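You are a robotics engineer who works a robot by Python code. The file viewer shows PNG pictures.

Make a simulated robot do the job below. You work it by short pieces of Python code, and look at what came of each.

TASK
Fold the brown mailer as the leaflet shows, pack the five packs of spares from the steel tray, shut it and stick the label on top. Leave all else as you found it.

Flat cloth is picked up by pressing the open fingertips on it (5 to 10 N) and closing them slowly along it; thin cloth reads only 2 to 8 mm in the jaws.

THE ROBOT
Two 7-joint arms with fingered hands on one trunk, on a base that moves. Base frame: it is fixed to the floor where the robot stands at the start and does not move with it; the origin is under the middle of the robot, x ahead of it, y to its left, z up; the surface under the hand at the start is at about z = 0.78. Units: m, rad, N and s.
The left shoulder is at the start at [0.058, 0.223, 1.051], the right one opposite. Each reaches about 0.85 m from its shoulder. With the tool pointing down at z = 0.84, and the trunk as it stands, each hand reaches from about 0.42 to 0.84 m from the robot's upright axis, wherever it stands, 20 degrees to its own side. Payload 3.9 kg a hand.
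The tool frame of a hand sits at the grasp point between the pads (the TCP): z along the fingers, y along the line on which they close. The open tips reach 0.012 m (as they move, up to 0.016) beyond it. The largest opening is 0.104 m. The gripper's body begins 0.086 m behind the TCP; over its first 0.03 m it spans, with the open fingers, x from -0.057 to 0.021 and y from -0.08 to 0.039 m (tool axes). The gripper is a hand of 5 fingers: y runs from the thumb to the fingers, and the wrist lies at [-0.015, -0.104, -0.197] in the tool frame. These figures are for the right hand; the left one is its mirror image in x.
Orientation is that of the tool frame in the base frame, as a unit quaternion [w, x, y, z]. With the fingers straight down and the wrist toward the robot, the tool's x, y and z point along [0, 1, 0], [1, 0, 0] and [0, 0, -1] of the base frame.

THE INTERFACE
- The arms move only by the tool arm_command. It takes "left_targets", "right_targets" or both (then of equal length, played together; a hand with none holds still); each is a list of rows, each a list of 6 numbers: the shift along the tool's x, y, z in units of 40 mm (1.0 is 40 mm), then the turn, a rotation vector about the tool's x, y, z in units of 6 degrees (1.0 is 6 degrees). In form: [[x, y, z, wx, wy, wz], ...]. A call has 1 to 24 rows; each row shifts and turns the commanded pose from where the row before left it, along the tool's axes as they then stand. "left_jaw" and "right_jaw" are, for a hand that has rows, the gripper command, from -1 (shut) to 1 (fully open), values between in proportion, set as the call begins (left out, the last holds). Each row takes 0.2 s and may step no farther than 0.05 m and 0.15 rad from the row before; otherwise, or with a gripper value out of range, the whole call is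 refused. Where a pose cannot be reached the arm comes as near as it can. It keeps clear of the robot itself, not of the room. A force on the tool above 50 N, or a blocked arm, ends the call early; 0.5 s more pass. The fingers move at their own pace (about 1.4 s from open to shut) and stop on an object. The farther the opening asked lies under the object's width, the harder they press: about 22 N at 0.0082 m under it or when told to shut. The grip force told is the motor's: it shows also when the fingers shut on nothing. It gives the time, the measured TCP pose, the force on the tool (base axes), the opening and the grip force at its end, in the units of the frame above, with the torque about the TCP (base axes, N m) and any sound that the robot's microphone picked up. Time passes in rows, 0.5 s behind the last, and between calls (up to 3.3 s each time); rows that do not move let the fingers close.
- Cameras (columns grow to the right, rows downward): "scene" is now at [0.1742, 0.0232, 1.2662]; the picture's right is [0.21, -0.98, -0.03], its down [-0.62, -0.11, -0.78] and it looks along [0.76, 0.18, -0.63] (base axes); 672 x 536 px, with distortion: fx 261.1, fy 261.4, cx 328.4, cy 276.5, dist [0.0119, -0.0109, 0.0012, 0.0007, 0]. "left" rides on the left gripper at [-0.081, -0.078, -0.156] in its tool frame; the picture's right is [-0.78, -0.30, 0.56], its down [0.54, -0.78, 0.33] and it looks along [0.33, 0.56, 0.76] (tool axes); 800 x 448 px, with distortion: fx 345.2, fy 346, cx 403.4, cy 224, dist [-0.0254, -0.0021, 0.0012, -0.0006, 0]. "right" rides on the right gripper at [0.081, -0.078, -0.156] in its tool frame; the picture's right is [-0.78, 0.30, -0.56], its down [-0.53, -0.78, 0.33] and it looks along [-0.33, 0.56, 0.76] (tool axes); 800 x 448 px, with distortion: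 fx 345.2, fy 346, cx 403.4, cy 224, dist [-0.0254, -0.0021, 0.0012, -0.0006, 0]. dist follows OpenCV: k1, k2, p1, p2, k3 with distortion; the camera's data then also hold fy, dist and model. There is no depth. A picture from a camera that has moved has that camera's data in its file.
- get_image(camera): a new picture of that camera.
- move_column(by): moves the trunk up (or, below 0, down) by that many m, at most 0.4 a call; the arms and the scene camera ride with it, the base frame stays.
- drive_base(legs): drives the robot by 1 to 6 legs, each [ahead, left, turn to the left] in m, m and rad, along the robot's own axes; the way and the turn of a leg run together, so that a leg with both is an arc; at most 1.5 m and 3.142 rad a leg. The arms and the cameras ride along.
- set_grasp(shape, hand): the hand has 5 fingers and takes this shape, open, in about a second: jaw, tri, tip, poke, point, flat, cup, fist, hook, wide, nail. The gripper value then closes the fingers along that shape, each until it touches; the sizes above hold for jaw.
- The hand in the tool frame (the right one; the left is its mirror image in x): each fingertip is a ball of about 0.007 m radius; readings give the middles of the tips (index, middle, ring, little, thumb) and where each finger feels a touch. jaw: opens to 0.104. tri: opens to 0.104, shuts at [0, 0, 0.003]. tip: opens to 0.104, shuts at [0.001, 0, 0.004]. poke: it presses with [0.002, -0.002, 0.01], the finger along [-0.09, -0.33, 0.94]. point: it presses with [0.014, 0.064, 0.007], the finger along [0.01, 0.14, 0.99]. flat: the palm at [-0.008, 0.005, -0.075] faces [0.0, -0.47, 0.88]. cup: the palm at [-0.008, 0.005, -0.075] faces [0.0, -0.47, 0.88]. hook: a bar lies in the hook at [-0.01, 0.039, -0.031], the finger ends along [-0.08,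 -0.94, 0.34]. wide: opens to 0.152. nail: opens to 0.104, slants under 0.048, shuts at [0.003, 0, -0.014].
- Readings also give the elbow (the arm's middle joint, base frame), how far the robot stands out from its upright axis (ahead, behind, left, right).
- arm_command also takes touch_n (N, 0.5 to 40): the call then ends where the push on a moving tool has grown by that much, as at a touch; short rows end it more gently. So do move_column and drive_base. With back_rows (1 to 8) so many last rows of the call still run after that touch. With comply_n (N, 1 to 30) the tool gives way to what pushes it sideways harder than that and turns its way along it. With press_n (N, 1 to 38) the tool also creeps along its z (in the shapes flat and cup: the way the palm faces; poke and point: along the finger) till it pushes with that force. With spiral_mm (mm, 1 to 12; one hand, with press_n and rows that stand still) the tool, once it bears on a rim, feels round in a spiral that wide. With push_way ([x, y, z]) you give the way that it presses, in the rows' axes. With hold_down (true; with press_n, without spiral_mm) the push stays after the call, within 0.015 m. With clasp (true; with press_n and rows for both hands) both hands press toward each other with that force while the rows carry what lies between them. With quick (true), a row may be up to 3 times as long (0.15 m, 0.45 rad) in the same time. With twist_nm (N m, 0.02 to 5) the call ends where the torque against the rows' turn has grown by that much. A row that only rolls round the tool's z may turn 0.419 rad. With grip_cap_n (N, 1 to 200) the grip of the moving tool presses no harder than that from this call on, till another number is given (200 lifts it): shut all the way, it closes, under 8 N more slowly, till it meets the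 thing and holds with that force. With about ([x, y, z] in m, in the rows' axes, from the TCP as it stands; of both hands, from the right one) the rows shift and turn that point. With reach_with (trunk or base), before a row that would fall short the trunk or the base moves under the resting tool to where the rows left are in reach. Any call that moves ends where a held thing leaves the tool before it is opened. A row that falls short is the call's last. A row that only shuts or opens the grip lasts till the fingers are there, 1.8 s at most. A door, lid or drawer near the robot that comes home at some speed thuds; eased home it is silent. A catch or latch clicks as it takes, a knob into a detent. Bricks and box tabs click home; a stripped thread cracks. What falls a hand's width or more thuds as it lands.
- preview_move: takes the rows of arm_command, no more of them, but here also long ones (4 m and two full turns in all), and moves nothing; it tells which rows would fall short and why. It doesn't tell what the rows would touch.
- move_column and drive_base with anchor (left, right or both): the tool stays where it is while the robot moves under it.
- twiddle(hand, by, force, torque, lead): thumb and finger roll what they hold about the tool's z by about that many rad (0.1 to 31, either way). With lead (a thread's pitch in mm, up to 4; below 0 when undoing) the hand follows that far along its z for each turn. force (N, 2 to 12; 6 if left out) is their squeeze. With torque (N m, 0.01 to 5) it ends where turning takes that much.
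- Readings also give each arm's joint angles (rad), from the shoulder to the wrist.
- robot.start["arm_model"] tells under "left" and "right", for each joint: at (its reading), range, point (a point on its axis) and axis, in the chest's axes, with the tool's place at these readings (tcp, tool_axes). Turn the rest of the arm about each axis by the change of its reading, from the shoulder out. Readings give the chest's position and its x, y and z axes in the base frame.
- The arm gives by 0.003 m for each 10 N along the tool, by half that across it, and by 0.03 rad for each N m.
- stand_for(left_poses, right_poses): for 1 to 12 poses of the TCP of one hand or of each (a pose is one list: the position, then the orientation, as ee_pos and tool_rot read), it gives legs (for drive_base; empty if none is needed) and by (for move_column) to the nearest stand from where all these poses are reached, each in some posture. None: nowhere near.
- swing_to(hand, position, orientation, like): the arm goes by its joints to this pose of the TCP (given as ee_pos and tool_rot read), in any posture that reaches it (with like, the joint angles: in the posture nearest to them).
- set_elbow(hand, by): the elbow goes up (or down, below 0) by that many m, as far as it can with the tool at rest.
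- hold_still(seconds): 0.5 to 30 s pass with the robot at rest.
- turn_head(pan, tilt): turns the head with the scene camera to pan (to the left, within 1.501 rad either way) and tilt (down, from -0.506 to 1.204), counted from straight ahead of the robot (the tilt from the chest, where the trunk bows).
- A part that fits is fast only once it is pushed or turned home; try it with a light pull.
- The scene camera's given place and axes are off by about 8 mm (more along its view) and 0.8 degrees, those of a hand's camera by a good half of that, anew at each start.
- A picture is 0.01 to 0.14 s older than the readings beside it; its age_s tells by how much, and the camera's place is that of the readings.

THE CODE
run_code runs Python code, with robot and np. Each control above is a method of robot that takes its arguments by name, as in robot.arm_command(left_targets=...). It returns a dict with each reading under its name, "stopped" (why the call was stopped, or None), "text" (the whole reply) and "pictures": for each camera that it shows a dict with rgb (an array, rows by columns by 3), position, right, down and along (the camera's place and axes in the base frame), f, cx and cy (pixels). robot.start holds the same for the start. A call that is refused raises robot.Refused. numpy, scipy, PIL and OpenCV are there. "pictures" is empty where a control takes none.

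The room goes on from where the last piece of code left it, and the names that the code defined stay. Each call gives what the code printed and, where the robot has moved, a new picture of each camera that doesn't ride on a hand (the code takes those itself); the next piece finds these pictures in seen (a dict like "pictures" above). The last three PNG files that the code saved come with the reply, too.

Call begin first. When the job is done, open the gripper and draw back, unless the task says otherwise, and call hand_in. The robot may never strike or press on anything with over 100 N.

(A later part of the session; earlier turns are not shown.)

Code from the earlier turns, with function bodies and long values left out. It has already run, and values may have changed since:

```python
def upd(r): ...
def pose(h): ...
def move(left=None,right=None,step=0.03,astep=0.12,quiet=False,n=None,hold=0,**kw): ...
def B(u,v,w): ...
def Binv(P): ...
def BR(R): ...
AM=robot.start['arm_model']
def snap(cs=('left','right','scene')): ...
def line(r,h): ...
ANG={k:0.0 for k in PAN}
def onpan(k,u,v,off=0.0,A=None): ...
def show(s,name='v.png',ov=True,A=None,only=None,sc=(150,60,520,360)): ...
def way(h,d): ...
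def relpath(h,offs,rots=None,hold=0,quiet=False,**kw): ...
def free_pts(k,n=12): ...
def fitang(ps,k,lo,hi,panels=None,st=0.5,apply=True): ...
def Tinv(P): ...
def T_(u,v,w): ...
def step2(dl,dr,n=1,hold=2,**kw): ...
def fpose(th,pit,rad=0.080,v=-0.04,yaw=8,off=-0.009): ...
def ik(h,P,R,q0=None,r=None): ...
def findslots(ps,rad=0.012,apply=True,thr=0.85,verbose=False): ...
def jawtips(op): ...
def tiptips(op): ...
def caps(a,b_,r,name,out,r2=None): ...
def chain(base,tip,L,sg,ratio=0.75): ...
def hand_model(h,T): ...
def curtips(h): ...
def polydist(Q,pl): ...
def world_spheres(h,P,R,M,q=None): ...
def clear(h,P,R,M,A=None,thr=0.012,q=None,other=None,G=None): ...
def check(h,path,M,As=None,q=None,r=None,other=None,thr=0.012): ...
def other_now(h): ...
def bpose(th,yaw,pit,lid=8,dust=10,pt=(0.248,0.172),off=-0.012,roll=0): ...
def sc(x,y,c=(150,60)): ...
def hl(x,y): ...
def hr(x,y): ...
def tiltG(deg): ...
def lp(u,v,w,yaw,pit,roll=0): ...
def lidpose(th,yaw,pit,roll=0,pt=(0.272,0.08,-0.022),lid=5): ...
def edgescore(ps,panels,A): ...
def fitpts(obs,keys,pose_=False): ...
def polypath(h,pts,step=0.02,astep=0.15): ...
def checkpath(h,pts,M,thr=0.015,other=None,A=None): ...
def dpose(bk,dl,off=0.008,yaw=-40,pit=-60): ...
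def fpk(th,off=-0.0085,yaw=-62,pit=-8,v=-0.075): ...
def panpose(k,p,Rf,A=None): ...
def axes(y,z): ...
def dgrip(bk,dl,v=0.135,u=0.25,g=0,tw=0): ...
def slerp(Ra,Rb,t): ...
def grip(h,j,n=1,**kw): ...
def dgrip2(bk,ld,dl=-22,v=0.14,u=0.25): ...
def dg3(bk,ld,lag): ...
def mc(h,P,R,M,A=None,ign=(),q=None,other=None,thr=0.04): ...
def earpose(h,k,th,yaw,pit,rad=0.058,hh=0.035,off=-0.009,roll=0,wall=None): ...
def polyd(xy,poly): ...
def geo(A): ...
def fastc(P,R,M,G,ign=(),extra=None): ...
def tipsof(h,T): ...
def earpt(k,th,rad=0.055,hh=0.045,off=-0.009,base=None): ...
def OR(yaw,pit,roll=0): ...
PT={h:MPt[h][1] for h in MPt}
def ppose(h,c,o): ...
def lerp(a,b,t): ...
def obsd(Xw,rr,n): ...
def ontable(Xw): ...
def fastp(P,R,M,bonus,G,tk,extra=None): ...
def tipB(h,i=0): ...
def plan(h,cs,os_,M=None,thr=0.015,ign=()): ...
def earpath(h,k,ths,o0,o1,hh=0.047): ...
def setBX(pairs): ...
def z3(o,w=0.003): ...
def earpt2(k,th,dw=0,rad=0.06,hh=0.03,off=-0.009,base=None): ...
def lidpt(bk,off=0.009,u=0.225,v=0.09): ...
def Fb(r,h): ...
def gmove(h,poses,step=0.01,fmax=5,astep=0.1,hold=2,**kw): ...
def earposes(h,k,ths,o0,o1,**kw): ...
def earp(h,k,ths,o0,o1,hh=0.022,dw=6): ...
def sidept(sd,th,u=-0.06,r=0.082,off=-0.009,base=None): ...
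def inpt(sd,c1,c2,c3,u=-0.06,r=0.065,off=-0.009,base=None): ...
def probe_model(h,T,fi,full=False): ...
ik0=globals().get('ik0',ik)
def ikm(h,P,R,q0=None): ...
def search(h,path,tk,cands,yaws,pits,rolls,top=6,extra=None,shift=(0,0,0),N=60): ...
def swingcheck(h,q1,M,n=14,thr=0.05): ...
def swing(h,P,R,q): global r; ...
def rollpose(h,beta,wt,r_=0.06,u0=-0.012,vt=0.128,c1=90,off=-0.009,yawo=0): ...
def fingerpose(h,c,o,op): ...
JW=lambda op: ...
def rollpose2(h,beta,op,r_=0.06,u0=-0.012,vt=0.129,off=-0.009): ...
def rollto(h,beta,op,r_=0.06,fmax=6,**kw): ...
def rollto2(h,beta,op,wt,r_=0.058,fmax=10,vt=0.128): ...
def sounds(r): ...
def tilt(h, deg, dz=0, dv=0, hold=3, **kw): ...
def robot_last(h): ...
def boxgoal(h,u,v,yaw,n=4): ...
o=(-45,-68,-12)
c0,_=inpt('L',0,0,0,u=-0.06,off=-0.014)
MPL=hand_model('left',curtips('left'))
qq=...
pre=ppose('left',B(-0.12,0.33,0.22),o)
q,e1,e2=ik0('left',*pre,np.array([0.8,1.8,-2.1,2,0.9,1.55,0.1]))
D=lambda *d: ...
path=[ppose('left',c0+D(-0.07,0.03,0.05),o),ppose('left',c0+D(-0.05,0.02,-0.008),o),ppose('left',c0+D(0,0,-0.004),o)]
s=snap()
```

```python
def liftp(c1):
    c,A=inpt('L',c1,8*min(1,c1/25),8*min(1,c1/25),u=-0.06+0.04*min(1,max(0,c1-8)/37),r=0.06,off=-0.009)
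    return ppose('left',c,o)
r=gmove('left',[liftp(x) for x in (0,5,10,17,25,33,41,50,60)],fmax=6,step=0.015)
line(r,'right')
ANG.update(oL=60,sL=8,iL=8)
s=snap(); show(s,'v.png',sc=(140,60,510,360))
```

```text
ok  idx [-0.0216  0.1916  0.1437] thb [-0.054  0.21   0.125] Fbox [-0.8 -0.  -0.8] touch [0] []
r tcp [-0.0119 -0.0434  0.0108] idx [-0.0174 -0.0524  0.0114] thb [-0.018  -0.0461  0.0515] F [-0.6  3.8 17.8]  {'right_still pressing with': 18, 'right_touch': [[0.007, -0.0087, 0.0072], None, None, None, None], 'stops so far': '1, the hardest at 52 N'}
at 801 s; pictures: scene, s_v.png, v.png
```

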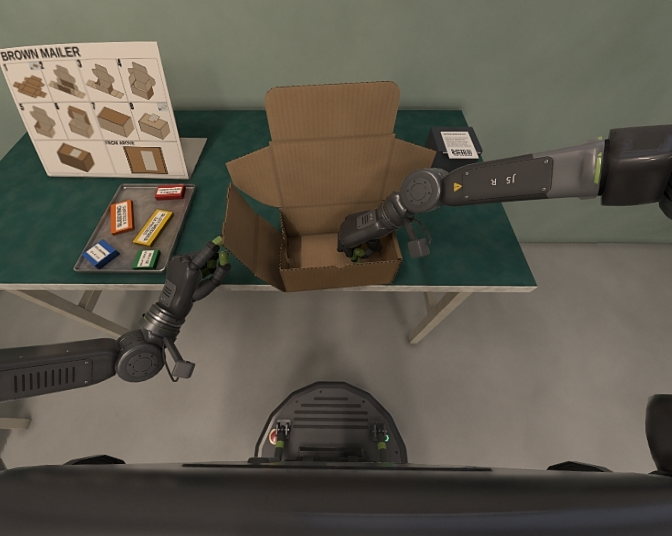

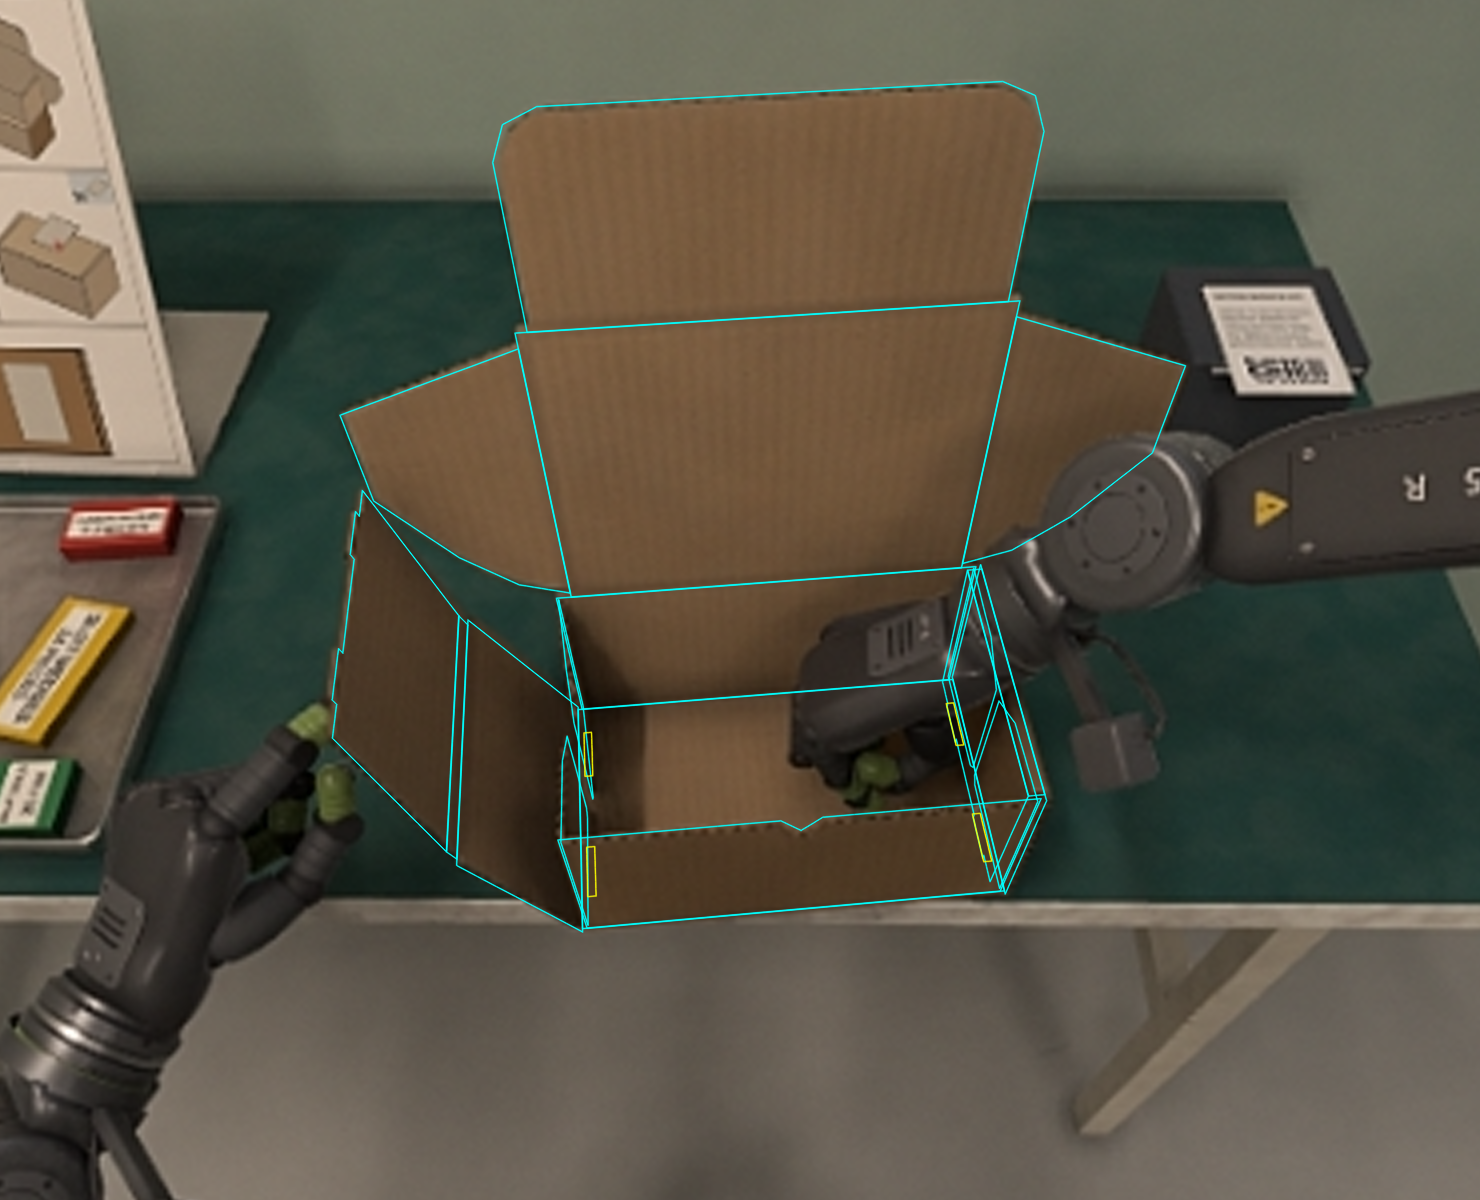

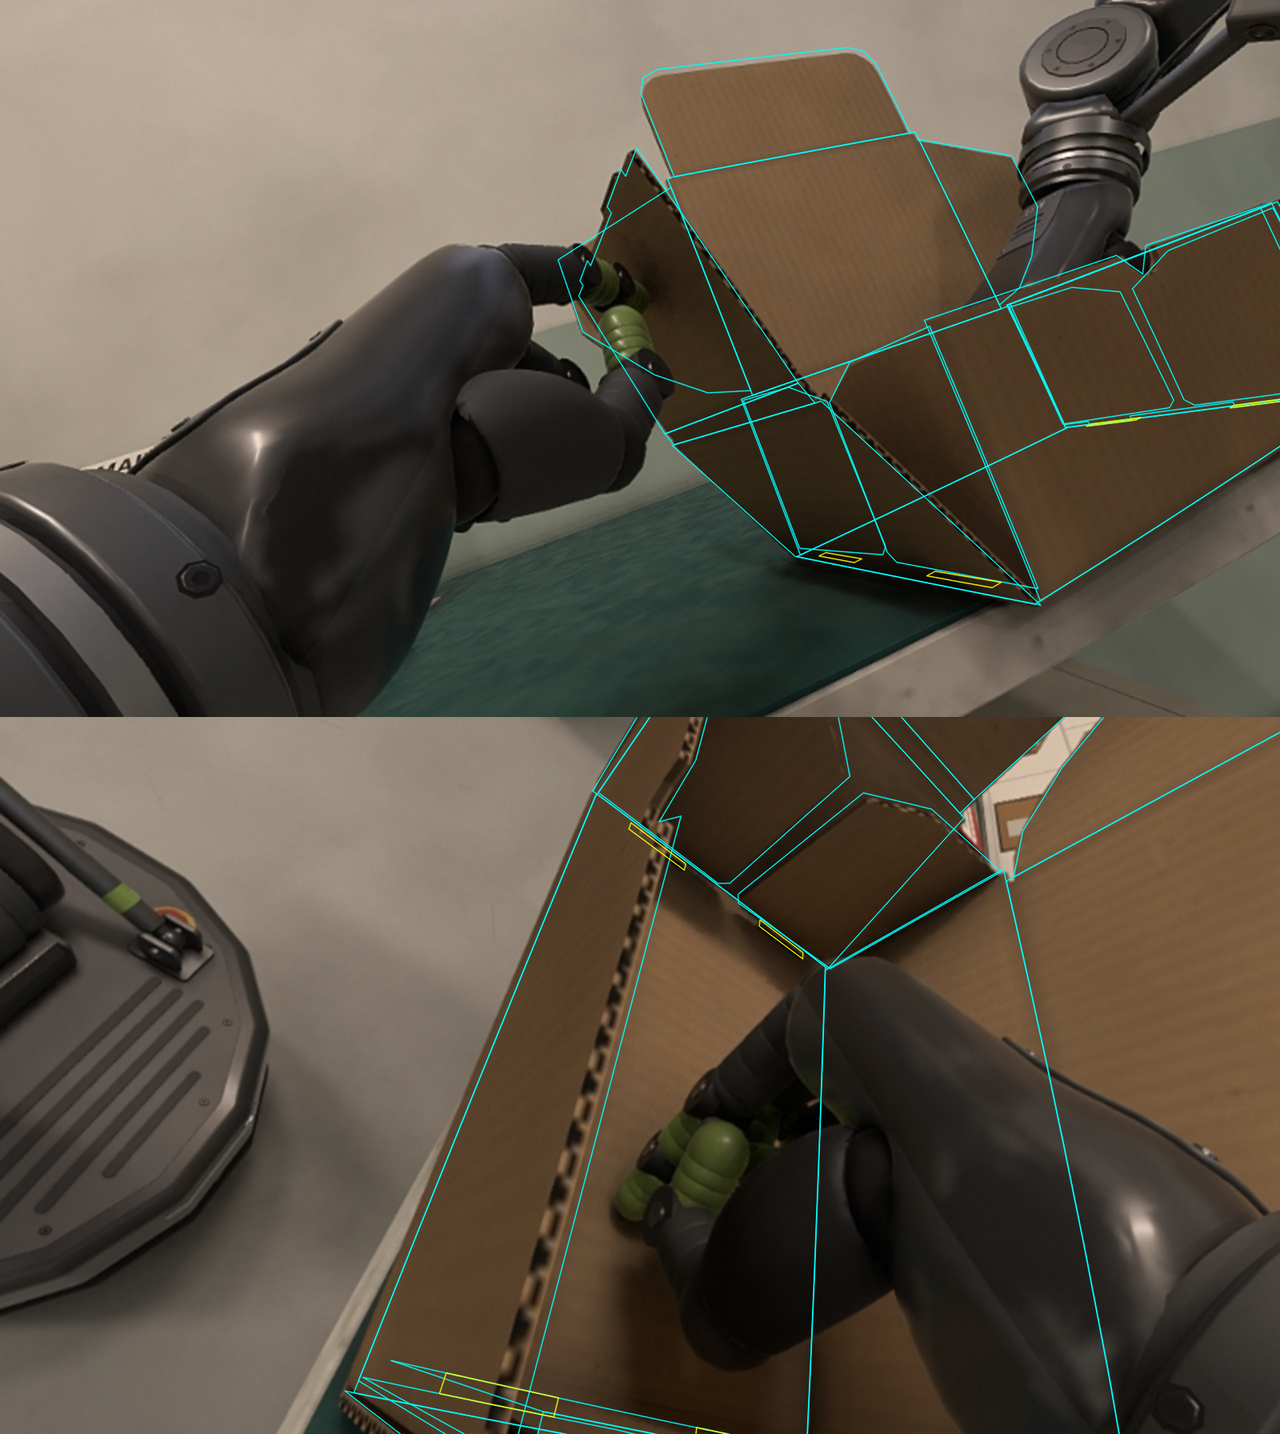

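```python
for seg in ((66,72,78),(83,88,92)):
    r=gmove('left',[liftp(x) for x in seg],fmax=3,step=0.012)
    if r['stopped']: break
line(r,'right')
ANG.update(oL=90,sL=8,iL=8)
s=snap(); show(s,'v.png',sc=(140,60,510,360))
```

```text
ok  idx [-0.0196  0.1438  0.1613] thb [-0.052  0.162  0.143] Fbox [-0.3  0.6  0.2] touch [0] []
ok  idx [-0.0195  0.1032  0.1636] thb [-0.052  0.121  0.145] Fbox [0.3 0.5 0.7] touch [0] []
r tcp [-0.0117 -0.0428  0.0103] idx [-0.0172 -0.0514  0.012 ] thb [-0.0179 -0.0457  0.051 ] F [-0.5  5.4 17.1]  {'right_still pressing with': 18, 'right_touch': [[0.007, -0.0084, 0.0068], None, None, None, None], 'stops so far': '1, the hardest at 52 N'}
at 806 s; pictures: scene, s_v.png, v.png
```

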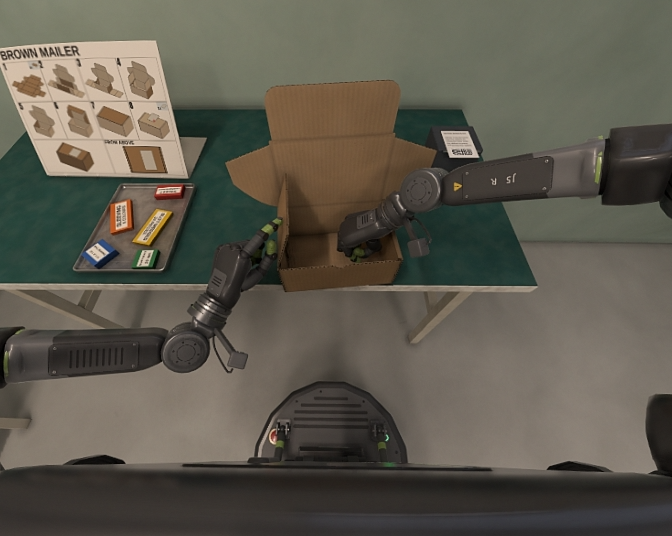

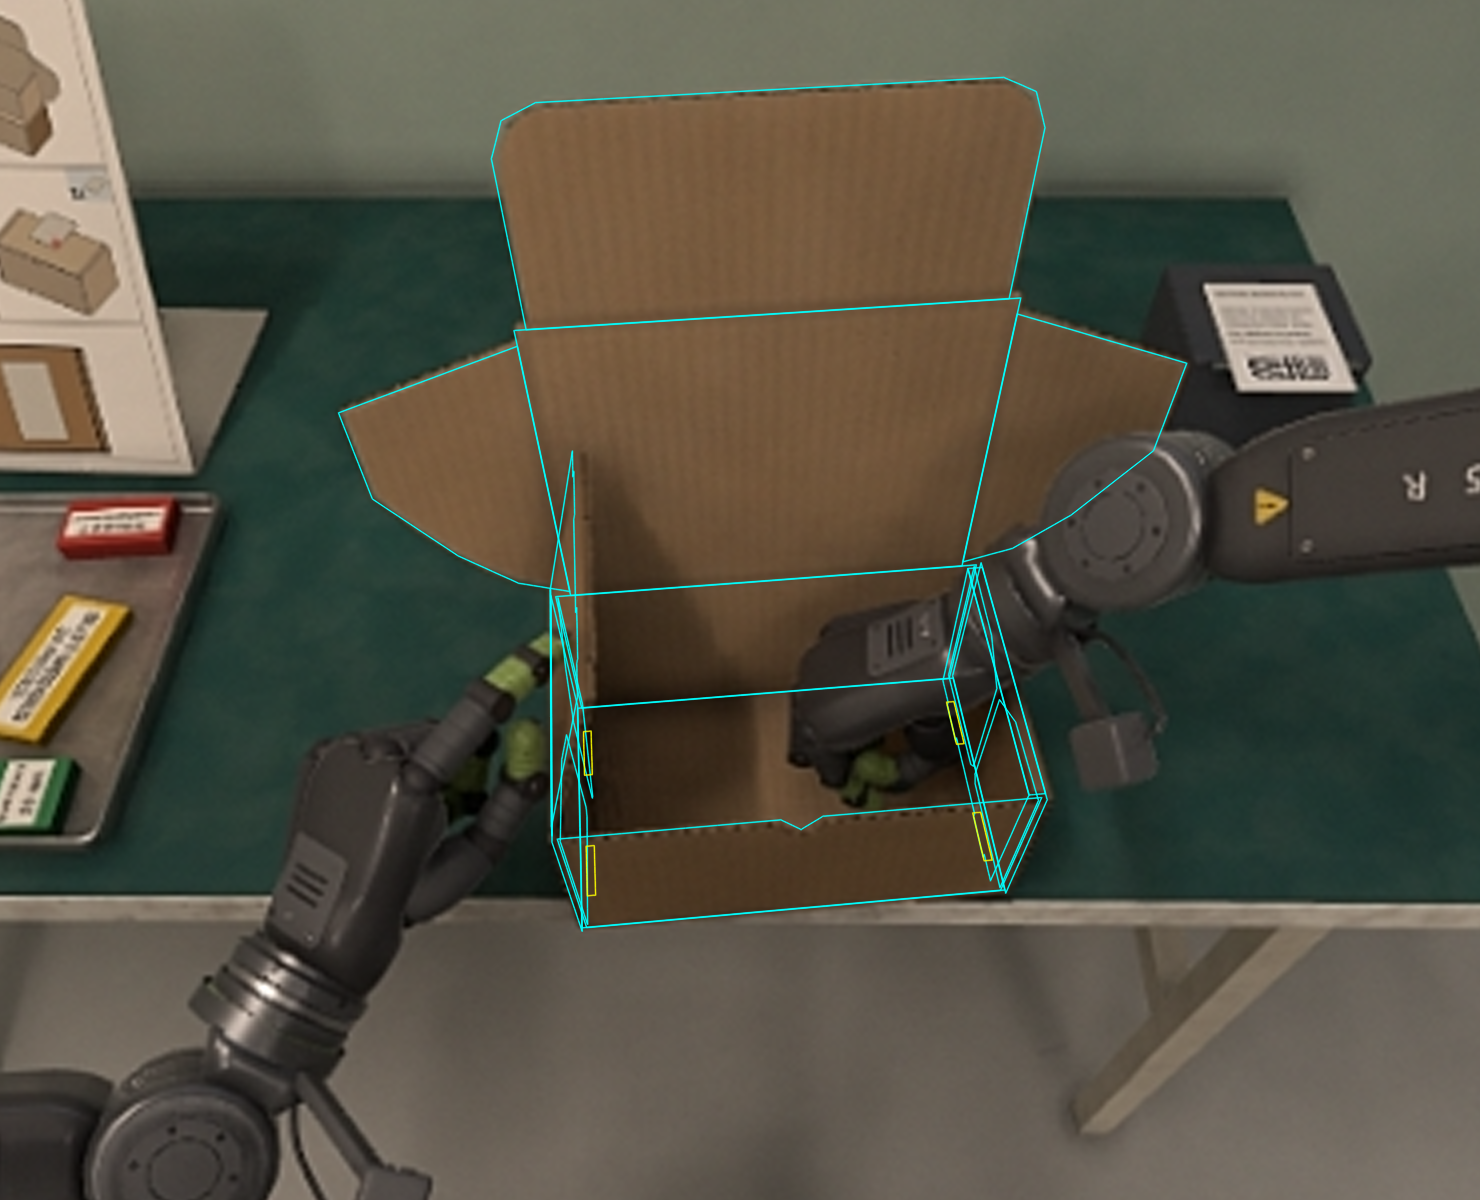

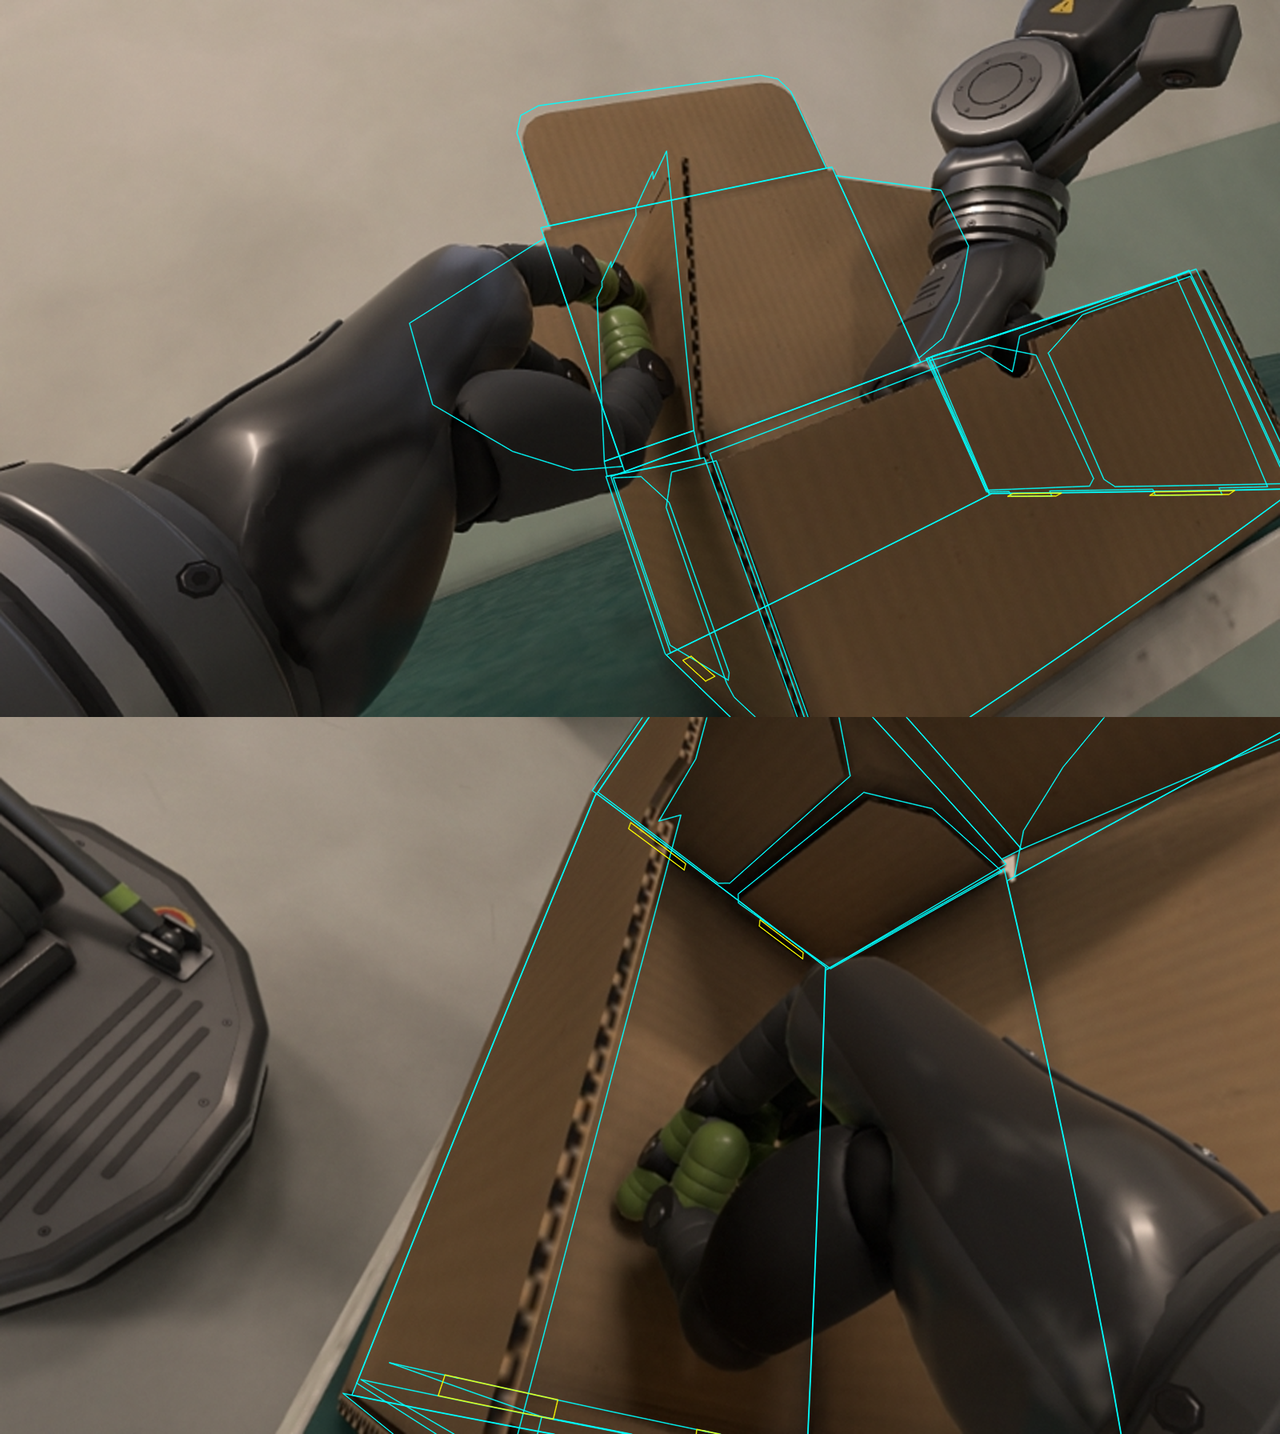

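```python
r=move(left=[liftp(x) for x in (80,68,56,50)],step=0.015,quiet=True)
P,R=pose('left'); r=move(left=[(P+D(-0.01,0.04,0.02),R)],step=0.03,quiet=True)
ANG.update(oL=57,sL=0,iL=0)
s=snap(); fitang(s,'oL',45,70,['oL']); fitang(s,'iL',-5,20,['iL'])
show(s,'v.png',sc=(140,60,510,360))
print(tipB('left'))
MJ=hand_model('left',jawtips(0.08))
c,A=inpt('L',ANG['oL'],0,ANG['iL'],u=-0.012,r=0.06,off=-0.04)
P1,R1=fingerpose('left',c,(-90,-58),0.08); print(Binv(c),Binv(P1))
P,R=pose('left')
print('jaw here:',clear('left',P,R,hand_model('left','jaw'),thr=0.03))
checkpath('left',[(P1,R1)],MJ,other=other_now('right'))
```

```text
oL -> 58.0 score 21.7 median 15.9
iL -> -1.5 score 28.5 median 10.3
[-0.03058324  0.25495561  0.15111679]
[-0.012       0.2388183   0.11772865] [-0.012       0.26646435  0.07958243]
jaw here: 
  4 [-0.022  0.268  0.083]  wrist/tray:29
  5 [-0.017  0.267  0.081]  wrist/tray:14
  6 [-0.012  0.266  0.08 ]  wrist/tray:14
path checked, 3 remarks; end q [ 1.31  1.18 -1.89  1.39  0.26  1.35  0.88]
at 809 s; pictures: scene, s_v.png, v.png
```

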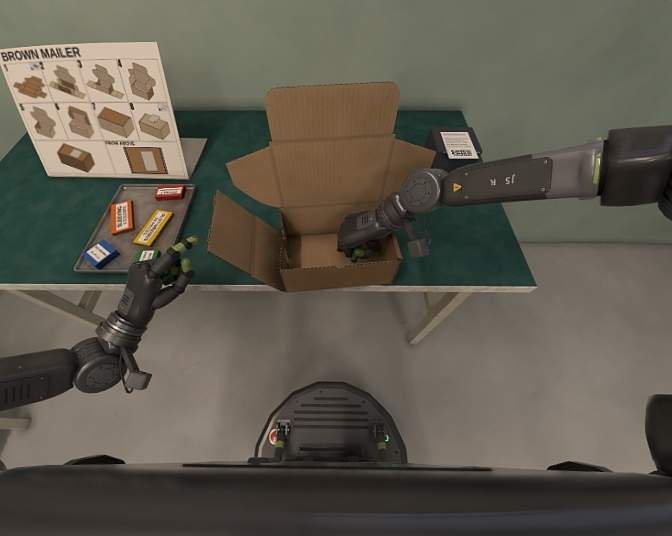

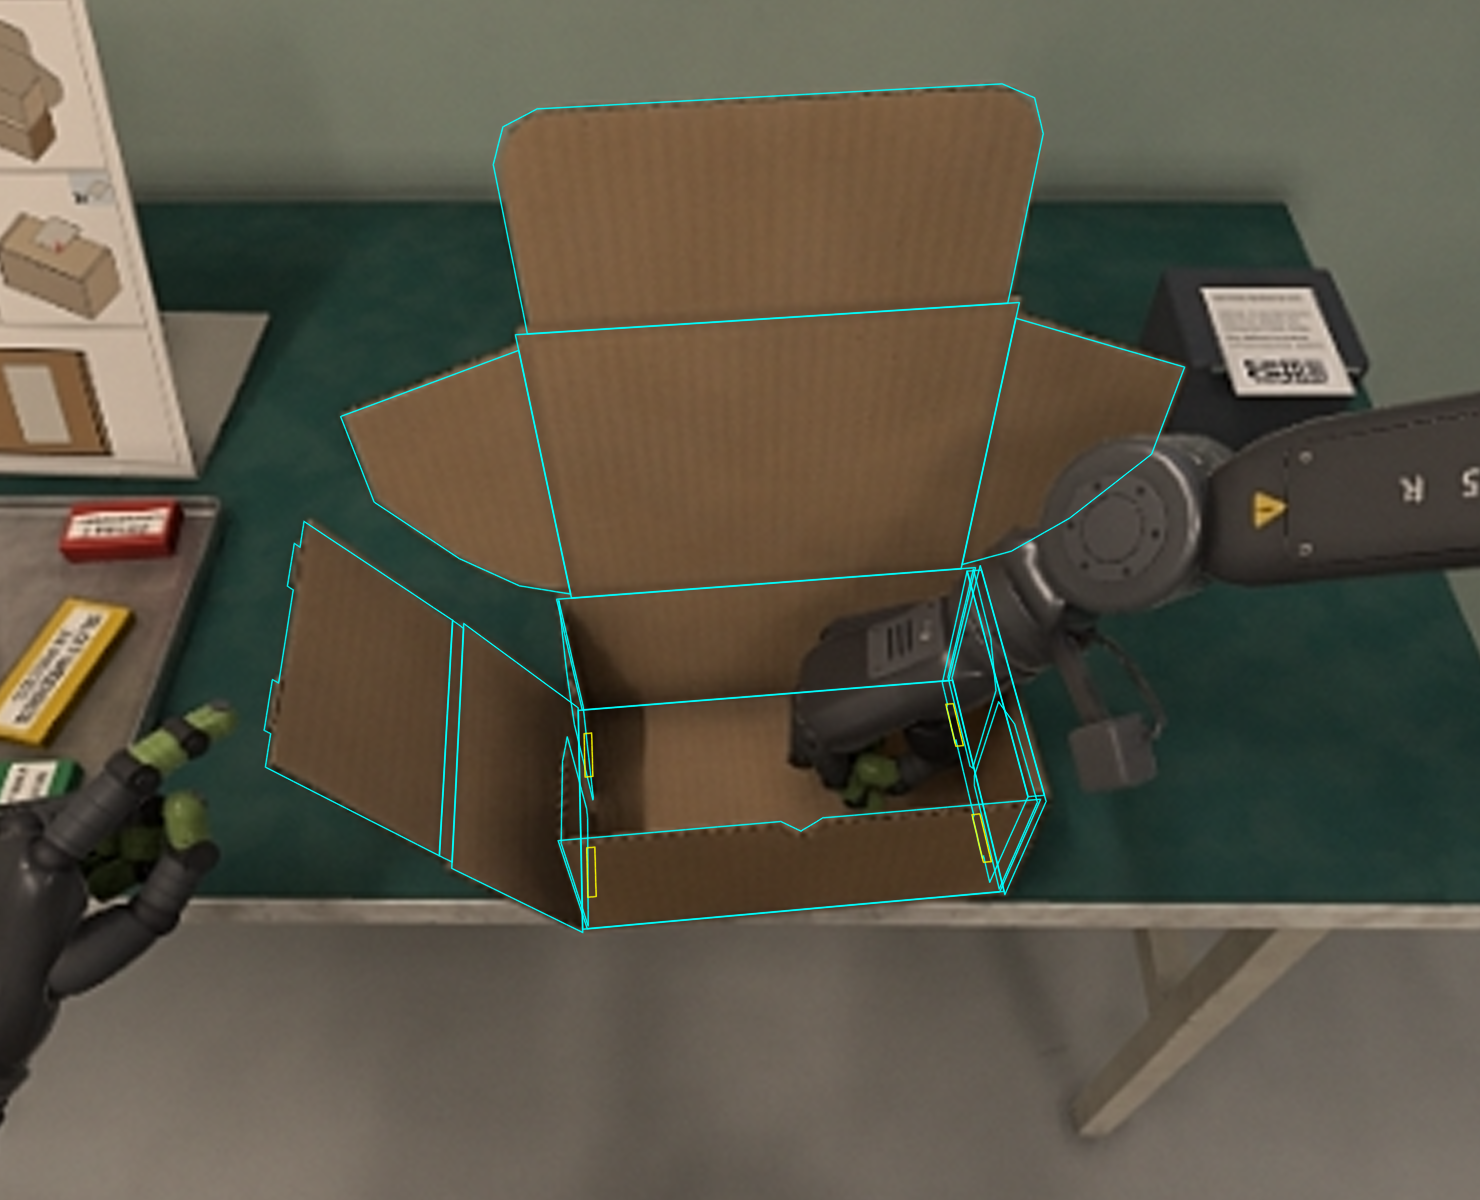

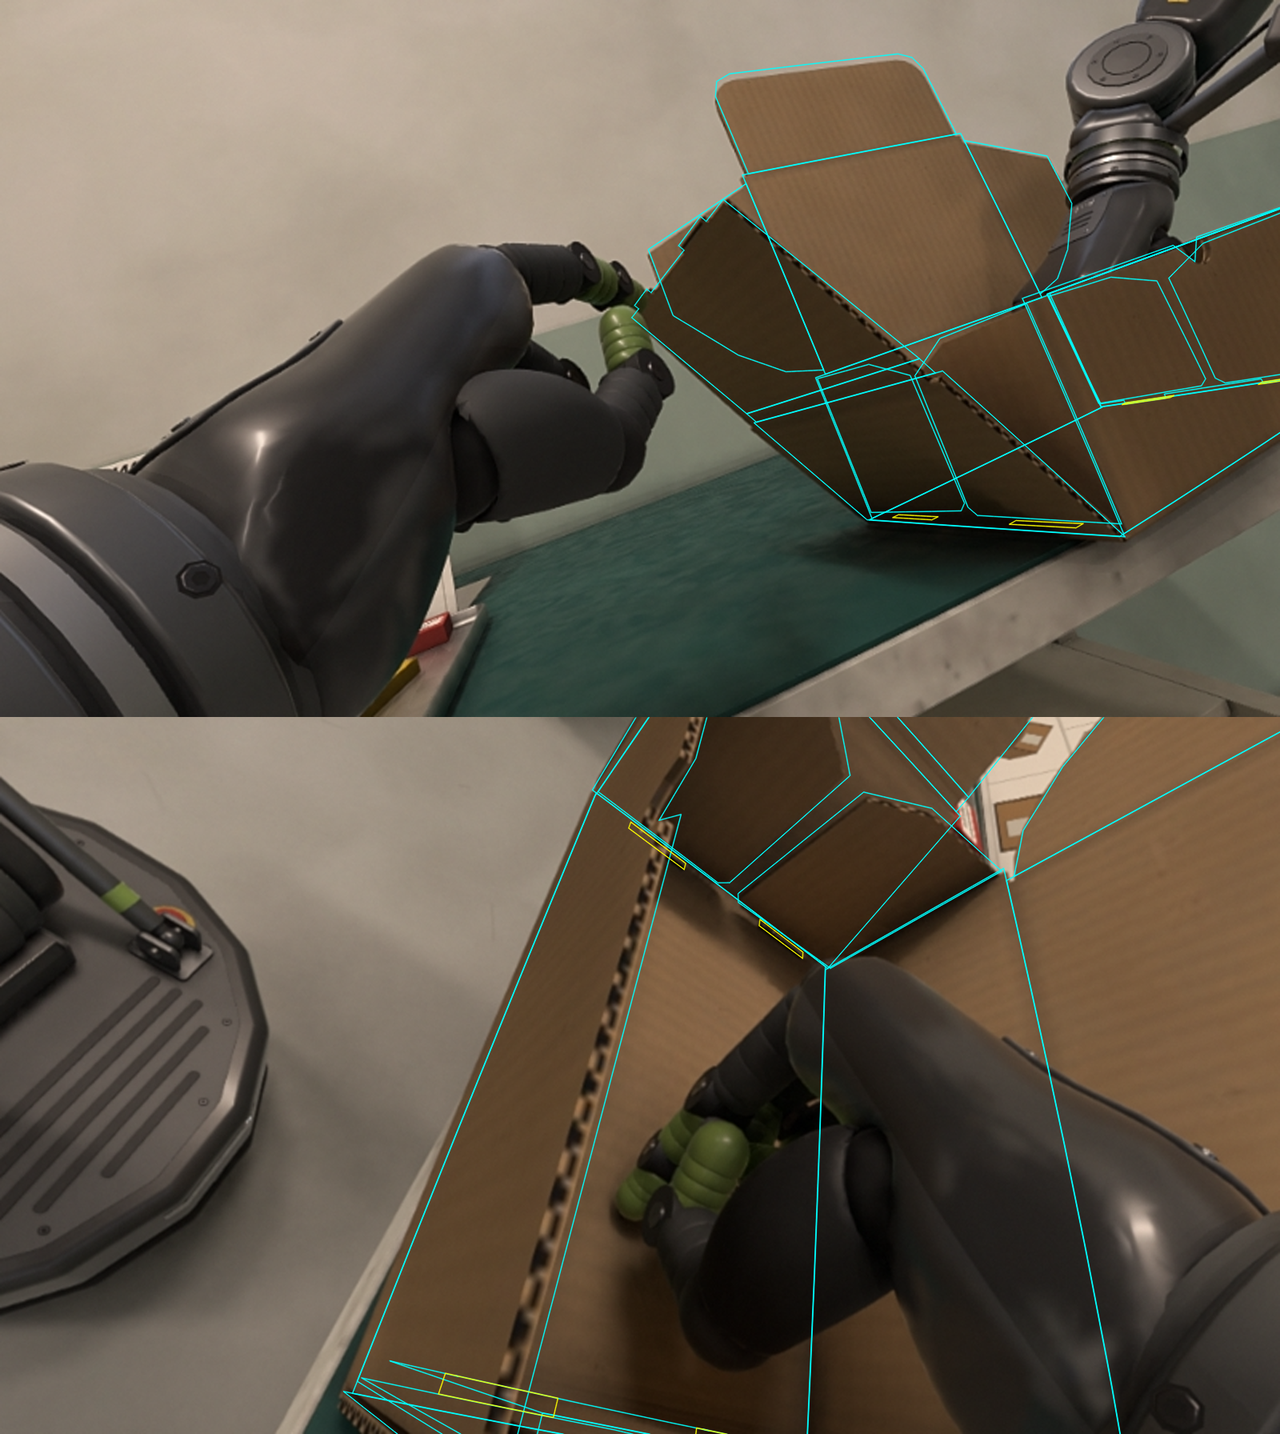

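```python
P0,R0=fingerpose('left',B(-0.012,0.245,0.145),(-90,-50),0.08)
checkpath('left',[(P0,R0)],MJ,other=other_now('right'))
qq=ik0('left',P0,R0,np.array(r['left_joint angles']))[0]
seq=[]
for c1,pit,b in ((58,-50,0),(66,-52,8),(74,-55,12),(82,-58,14),(90,-60,16),(90,-60,26)):
    c,A=inpt('L',c1,b/2,b/2,u=-0.012,r=0.06); P,R=fingerpose('left',c,(-90,pit),0.08); seq.append((P,R))
    qq,e1,e2=ik0('left',P,R,qq); print(c1,b,qq.round(2),round(e1,4),clear('left',P,R,MJ,A,q=qq,thr=0.02,other=other_now('right')))
for b,op in ((38,.08),(50,.08),(62,.08),(76,.073),(90,.073),(103,.069),(116,.063),(130,.055)):
    (P,R),op2,A,pit,wt=rollpose2('left',b,op)
    qq,e1,e2=ik0('left',P,R,qq); print(b,round(pit),qq.round(2),round(e1,4),clear('left',P,R,hand_model('left',jawtips(op)),A,q=qq,thr=0.015,other=other_now('right')))
```

```text
path checked, 0 remarks; end q [ 1.39  1.29 -1.8   1.5   0.07  1.24  1.08]
58 0 [ 1.58  1.22 -2.06  1.56  0.19  1.16  0.96] 0.0 middle2/iL:-5 middle3/iL:-4 ring2/iL:0 index3/iL:1 ring3/iL:1 index2/iL:2 middle1/iL:7
66 8 [ 1.58  1.2  -2.04  1.62  0.23  1.09  0.96] 0.0 middle3/iL:0 middle2/iL:1 index3/iL:1 ring3/iL:2 ring2/iL:7 index2/iL:7 little3/iL:13
74 12 [ 1.55  1.16 -2.02  1.65  0.3   1.05  0.92] 0.0 middle3/iL:0 index3/iL:1 ring3/iL:2 middle2/iL:5 index2/iL:11 ring2/iL:11 little3/iL:17
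82 14 [ 1.51  1.11 -1.98  1.67  0.36  1.03  0.86] 0.0 middle3/iL:-0 index3/iL:1 ring3/iL:3 middle2/iL:9 index2/iL:14 ring2/iL:15 little3/iL:19
90 16 [ 1.47  1.06 -1.96  1.67  0.42  0.99  0.8 ] 0.0 middle3/iL:-0 index3/iL:1 ring3/iL:3 middle2/iL:11 index2/iL:15 ring2/iL:17
90 26 [ 1.46  1.03 -1.95  1.68  0.43  0.97  0.79] 0.0 middle3/iL:-0 index3/iL:1 ring3/iL:4 middle2/iL:13 index2/iL:16 thumb3/oL:19 ring2/iL:19
38 -63 [ 1.4   0.99 -1.92  1.65  0.47  0.99  0.73] 0.0 middle3/iL:-1 index3/iL:0 thumb3/oL:2 ring3/iL:3 thumb3/efL:7
50 -55 [ 1.5   1.   -1.98  1.71  0.4   0.85  0.81] 0.0 middle3/iL:-1 index3/iL:0 thumb3/oL:2 ring3/iL:3 thumb3/efL:7
62 -48 [ 1.6   0.98 -2.04  1.76  0.33  0.74  0.9 ] 0.0 middle3/iL:-1 index3/iL:0 thumb3/oL:2 ring3/iL:3 thumb3/efL:7
76 -35 [ 1.83  0.92 -2.22  1.83  0.21  0.57  1.09] 0.0 middle3/iL:-1 index3/iL:0 thumb3/oL:2 ring3/iL:3 thumb3/efL:6 thumb3/sL:14
90 -29 [ 1.9   0.87 -2.3   1.84  0.17  0.51  1.15] 0.0 middle3/iL:-1 index3/iL:0 thumb3/oL:2 ring3/iL:3 thumb3/efL:6
103 -22 [ 2.01  0.78 -2.4   1.85  0.14  0.44  1.24] 0.0 middle3/iL:-0 index3/iL:0 thumb3/oL:2 ring3/iL:3 thumb3/efL:6
116 -14 [ 2.11  0.65 -2.52  1.86  0.13  0.39  1.34] 0.0 middle3/iL:-0 index3/iL:0 thumb3/oL:2 ring3/iL:3 thumb3/efL:6 thumb2/oL:14
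130 0 [ 2.19  0.51 -2.54  1.86 -0.32  0.37  1.89] 0.0 middle3/iL:-0 index3/iL:0 thumb3/oL:2 ring3/iL:3 thumb3/efL:6 thumb2/sL:11 thumb2/oL:11
at 809 s; pictures: none, as the robot has not moved
```

```python
P,R=pose('left'); r=move(left=[(P+D(0,0.015,0.015),R)],quiet=True)
r=upd(robot.set_grasp(shape='jaw',hand='left'))
r=move(left=[(P0+D(0,0.01,0.005),R0)],step=0.03,quiet=True,left_jaw=JW(0.08),grip_cap_n=200)
r=gmove('left',[seq[0]],fmax=4,step=0.012,hold=0)
r=gmove('left',seq[1:5],fmax=4,step=0.012)
ANG.update(oL=89,sL=8,iL=8)
s=snap(); show(s,'v.png',sc=(140,60,510,360)); print(r['left_opening'],np.round(r['left_joint angles'],2))
```

```text
ok  idx [-0.0172  0.2092  0.1357] thb [-0.011  0.272  0.064] Fbox [0.3 0.4 0.6] touch [] []
ok  idx [-0.02    0.1063  0.1647] thb [-0.014  0.155  0.083] Fbox [0.  0.  0.3] touch [1] []
0.0807 [ 1.25  1.09 -1.66  1.69  0.25  0.95  0.93]
at 821 s; pictures: scene, s_v.png, v.png
```

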